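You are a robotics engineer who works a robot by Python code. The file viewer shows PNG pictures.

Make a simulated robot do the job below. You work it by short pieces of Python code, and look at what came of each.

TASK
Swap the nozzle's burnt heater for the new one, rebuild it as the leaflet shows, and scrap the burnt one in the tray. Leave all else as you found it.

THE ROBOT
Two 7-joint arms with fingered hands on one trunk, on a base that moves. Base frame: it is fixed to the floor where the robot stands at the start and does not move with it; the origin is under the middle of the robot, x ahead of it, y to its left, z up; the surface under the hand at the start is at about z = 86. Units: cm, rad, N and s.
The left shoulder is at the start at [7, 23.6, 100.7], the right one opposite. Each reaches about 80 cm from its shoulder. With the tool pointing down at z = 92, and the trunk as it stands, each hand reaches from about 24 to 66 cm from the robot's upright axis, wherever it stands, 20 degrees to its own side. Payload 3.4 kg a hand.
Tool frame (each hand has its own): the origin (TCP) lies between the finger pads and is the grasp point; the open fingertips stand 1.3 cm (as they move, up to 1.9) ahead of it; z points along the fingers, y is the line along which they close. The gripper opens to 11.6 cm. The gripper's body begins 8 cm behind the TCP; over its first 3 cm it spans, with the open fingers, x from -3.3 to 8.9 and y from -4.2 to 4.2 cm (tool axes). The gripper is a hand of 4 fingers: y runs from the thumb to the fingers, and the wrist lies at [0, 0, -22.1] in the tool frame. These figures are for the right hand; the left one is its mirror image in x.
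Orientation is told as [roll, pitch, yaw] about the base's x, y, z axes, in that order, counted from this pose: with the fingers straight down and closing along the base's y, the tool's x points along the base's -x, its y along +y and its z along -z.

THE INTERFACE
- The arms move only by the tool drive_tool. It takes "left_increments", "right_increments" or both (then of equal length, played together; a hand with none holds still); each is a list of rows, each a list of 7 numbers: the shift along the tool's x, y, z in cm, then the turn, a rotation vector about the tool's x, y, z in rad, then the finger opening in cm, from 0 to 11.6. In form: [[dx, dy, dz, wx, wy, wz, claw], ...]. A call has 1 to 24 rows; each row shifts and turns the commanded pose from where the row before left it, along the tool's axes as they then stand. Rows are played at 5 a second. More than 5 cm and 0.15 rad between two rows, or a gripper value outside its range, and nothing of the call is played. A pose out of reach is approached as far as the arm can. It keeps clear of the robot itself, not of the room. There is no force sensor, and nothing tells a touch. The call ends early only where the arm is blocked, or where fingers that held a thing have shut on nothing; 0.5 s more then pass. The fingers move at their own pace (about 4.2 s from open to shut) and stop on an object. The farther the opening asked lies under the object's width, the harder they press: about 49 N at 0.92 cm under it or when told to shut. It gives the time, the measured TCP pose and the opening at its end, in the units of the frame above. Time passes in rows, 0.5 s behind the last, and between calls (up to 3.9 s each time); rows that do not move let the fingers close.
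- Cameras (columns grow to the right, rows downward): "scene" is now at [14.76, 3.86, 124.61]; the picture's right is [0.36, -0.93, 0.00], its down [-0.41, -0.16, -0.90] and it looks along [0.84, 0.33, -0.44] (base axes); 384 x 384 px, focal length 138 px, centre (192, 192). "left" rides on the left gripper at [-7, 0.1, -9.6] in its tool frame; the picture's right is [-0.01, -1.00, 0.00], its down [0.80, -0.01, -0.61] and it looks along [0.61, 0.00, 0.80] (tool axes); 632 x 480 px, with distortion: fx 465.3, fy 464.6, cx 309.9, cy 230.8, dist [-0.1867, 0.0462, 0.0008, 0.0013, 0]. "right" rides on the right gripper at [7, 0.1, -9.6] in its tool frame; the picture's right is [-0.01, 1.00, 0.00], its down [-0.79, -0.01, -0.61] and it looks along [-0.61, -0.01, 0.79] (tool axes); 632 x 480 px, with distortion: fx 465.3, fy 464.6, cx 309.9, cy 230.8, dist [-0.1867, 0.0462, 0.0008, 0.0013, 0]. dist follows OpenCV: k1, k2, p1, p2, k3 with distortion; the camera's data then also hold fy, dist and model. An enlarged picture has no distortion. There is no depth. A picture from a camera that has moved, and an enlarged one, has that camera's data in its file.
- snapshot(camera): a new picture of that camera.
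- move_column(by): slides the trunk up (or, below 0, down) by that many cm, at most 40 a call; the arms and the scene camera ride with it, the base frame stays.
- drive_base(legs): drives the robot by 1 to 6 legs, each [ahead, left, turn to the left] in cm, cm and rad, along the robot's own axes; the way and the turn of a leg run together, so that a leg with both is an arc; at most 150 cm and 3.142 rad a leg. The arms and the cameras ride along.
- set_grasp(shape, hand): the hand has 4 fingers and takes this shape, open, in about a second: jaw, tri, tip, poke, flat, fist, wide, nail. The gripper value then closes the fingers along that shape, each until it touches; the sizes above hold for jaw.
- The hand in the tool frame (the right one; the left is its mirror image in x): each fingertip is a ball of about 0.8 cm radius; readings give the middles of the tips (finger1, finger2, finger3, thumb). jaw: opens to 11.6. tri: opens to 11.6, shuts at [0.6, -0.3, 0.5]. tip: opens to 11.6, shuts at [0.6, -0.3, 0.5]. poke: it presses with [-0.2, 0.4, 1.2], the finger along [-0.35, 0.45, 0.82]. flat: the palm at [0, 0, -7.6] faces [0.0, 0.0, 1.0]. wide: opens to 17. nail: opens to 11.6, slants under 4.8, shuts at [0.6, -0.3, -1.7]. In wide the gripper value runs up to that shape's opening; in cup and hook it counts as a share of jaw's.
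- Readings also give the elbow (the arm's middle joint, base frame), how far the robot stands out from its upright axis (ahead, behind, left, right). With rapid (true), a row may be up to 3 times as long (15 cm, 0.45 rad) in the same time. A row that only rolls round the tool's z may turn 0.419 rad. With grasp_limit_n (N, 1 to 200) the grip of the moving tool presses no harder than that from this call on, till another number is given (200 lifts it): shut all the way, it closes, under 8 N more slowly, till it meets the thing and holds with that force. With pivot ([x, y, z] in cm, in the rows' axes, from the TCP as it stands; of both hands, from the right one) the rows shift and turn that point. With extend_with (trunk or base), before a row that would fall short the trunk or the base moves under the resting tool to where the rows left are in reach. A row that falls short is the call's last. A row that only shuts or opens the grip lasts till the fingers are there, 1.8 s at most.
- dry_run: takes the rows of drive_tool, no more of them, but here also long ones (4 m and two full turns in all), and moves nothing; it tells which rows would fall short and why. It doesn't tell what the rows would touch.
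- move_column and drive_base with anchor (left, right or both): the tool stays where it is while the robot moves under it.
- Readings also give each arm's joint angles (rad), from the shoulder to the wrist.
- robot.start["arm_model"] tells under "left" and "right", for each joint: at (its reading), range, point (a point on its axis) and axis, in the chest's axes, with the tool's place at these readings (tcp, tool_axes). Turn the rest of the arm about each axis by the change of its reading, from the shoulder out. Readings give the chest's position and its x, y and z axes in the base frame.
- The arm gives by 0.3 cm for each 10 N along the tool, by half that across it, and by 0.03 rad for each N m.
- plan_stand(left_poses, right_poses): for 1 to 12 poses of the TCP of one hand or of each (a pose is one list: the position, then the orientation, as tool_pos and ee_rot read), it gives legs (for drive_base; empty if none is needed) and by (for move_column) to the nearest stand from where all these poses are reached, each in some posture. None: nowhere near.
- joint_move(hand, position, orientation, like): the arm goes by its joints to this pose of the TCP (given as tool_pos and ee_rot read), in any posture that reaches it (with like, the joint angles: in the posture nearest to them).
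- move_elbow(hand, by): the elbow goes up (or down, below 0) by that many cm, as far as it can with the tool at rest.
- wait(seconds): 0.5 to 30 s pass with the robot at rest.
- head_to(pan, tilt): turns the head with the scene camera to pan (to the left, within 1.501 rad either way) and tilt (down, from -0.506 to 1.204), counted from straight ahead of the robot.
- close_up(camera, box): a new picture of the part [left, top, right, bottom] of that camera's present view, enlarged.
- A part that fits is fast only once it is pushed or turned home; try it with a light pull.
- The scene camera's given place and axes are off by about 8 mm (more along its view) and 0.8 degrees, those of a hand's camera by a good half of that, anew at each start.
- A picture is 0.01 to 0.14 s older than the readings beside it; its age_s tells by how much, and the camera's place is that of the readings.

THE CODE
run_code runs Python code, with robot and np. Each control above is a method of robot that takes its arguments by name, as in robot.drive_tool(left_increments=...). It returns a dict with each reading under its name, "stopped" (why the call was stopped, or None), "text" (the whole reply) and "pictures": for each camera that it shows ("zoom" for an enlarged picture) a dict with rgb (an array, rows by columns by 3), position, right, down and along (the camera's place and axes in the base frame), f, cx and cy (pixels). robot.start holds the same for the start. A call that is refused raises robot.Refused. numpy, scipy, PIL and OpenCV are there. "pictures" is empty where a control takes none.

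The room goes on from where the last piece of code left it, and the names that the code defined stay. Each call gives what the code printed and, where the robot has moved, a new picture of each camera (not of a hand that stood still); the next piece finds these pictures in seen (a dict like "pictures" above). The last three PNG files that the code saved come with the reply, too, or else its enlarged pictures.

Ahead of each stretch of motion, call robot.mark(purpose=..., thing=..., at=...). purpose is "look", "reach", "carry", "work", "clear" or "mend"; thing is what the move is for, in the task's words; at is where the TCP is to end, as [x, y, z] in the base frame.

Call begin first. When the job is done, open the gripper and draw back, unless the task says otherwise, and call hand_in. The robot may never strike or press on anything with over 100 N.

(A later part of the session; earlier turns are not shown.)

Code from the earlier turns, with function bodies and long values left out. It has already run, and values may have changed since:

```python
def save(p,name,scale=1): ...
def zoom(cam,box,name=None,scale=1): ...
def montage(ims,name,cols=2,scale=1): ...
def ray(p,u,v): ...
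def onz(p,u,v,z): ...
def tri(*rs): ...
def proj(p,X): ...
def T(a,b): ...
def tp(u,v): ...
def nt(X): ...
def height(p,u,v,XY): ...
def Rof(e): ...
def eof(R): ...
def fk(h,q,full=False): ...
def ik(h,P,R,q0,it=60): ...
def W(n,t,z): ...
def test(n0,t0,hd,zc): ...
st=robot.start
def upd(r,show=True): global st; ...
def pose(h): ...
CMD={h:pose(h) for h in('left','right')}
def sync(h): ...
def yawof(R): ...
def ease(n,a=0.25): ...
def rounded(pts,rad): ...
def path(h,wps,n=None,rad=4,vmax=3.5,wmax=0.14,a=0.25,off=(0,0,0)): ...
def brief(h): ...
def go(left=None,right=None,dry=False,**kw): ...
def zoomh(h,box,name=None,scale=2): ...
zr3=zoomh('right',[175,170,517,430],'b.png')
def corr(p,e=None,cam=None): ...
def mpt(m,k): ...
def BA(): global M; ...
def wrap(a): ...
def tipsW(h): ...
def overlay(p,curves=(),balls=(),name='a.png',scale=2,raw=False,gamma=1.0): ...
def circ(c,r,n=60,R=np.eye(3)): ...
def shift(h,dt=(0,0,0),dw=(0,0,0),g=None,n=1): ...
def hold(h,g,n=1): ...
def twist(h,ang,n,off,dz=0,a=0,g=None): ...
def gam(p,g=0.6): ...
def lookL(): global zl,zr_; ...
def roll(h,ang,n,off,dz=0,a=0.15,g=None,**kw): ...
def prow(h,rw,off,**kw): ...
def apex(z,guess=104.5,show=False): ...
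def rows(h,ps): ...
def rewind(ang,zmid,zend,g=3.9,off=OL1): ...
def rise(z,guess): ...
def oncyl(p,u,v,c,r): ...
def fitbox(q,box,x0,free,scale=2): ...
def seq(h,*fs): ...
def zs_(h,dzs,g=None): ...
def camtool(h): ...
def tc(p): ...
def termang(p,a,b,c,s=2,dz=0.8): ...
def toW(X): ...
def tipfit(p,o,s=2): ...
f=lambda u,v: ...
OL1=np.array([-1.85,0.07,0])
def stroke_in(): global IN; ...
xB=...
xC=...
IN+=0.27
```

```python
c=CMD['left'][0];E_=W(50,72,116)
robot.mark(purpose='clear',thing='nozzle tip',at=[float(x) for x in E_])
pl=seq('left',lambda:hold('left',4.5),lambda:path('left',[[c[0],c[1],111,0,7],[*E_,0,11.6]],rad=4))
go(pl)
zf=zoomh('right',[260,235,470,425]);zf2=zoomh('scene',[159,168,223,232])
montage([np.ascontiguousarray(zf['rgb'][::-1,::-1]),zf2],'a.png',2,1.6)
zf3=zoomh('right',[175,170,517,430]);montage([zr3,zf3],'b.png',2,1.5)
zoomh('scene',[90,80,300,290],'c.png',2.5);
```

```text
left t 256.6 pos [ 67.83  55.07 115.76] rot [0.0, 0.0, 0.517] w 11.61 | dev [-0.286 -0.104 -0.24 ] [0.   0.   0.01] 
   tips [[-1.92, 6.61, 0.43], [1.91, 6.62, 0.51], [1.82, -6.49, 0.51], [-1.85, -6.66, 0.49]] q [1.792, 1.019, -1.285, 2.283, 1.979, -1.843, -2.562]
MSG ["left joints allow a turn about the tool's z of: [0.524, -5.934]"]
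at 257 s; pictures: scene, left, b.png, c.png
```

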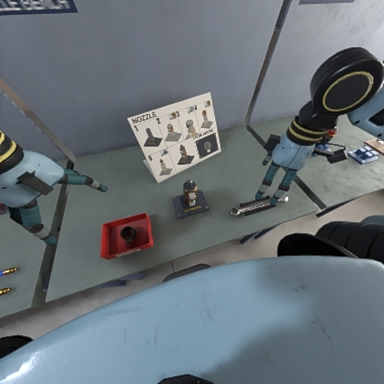

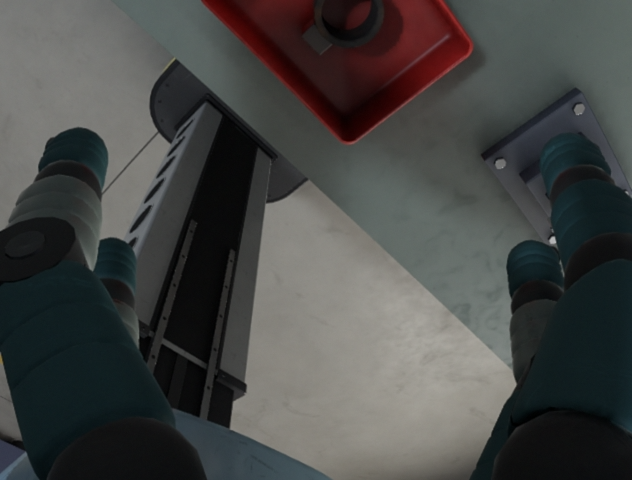

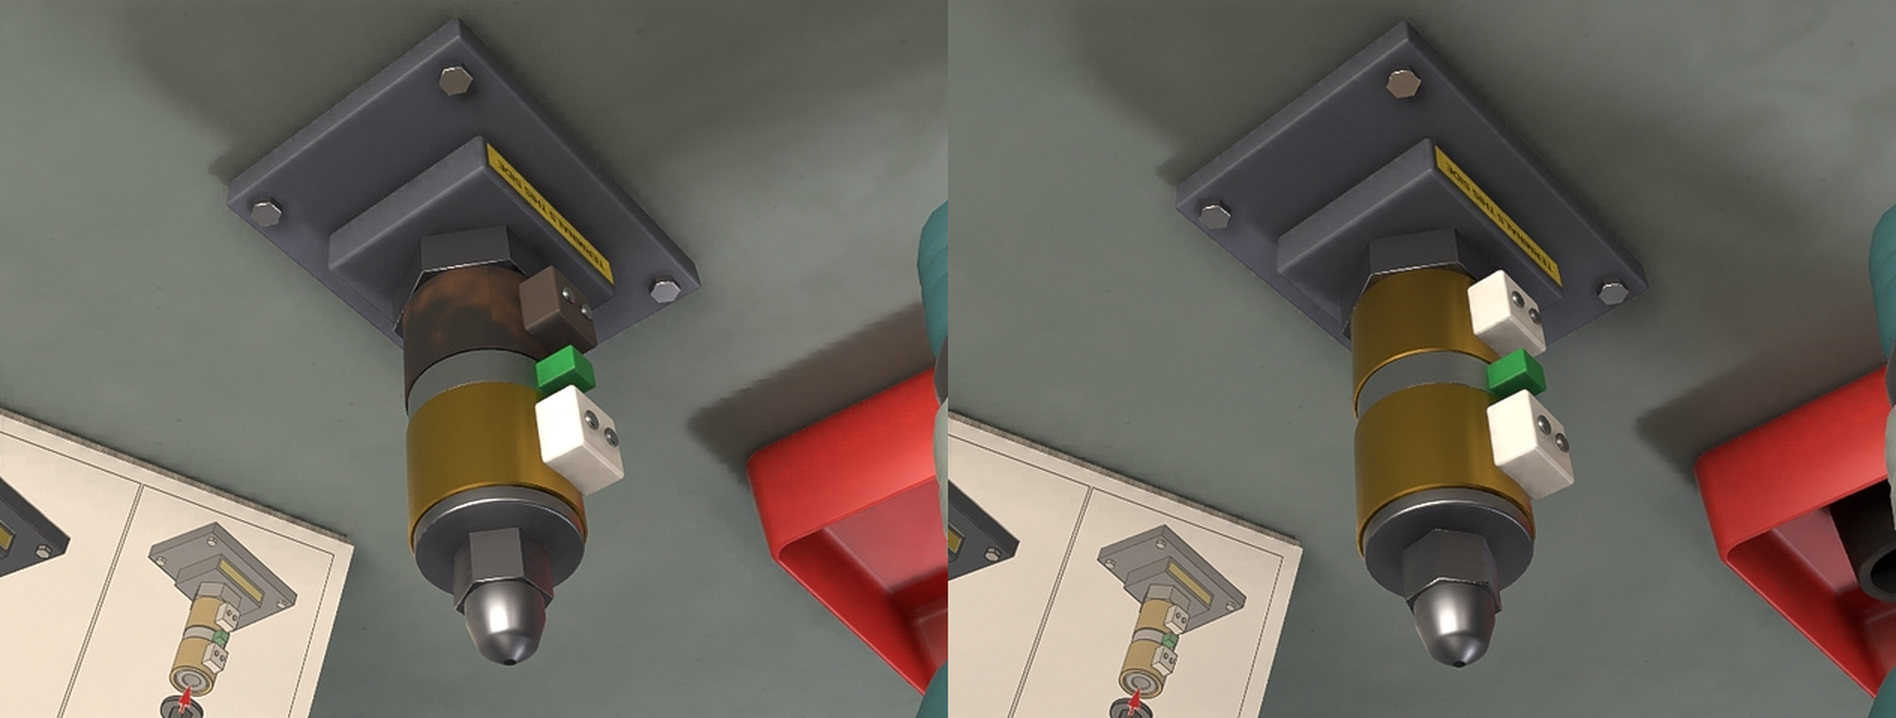

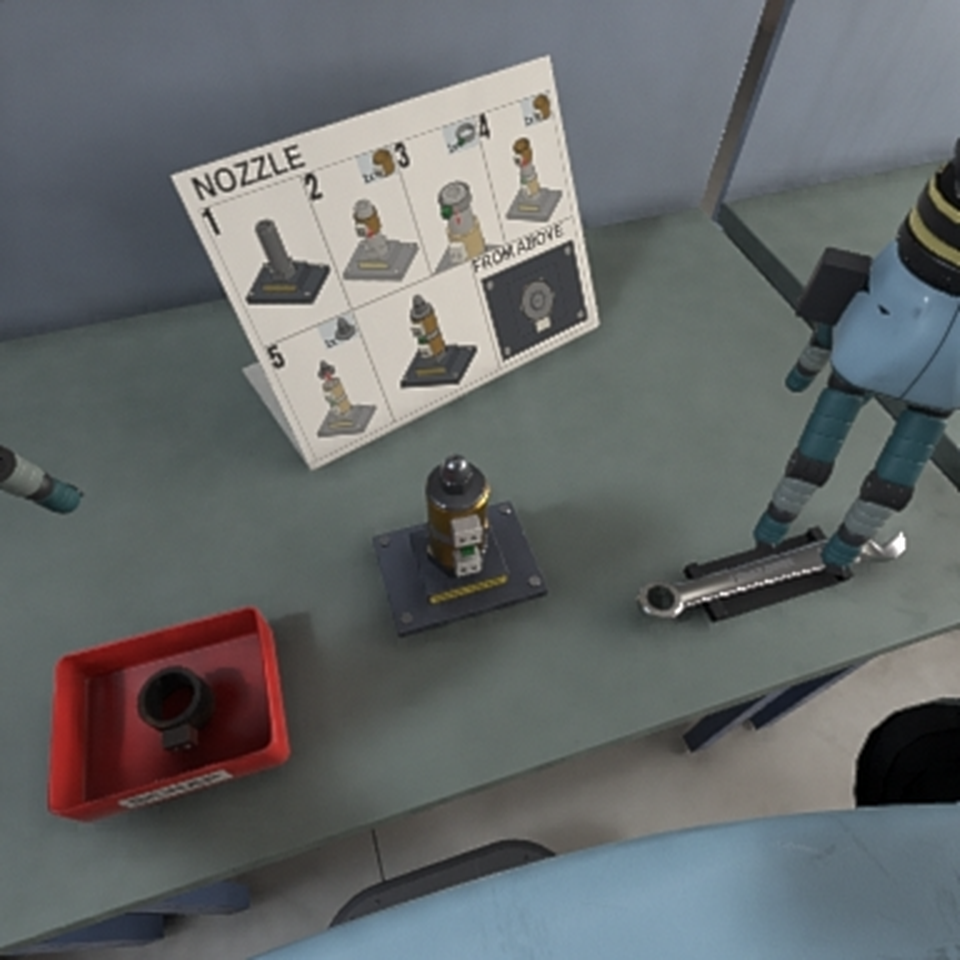

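Request:
hand_in()

```text
Handed in.
```

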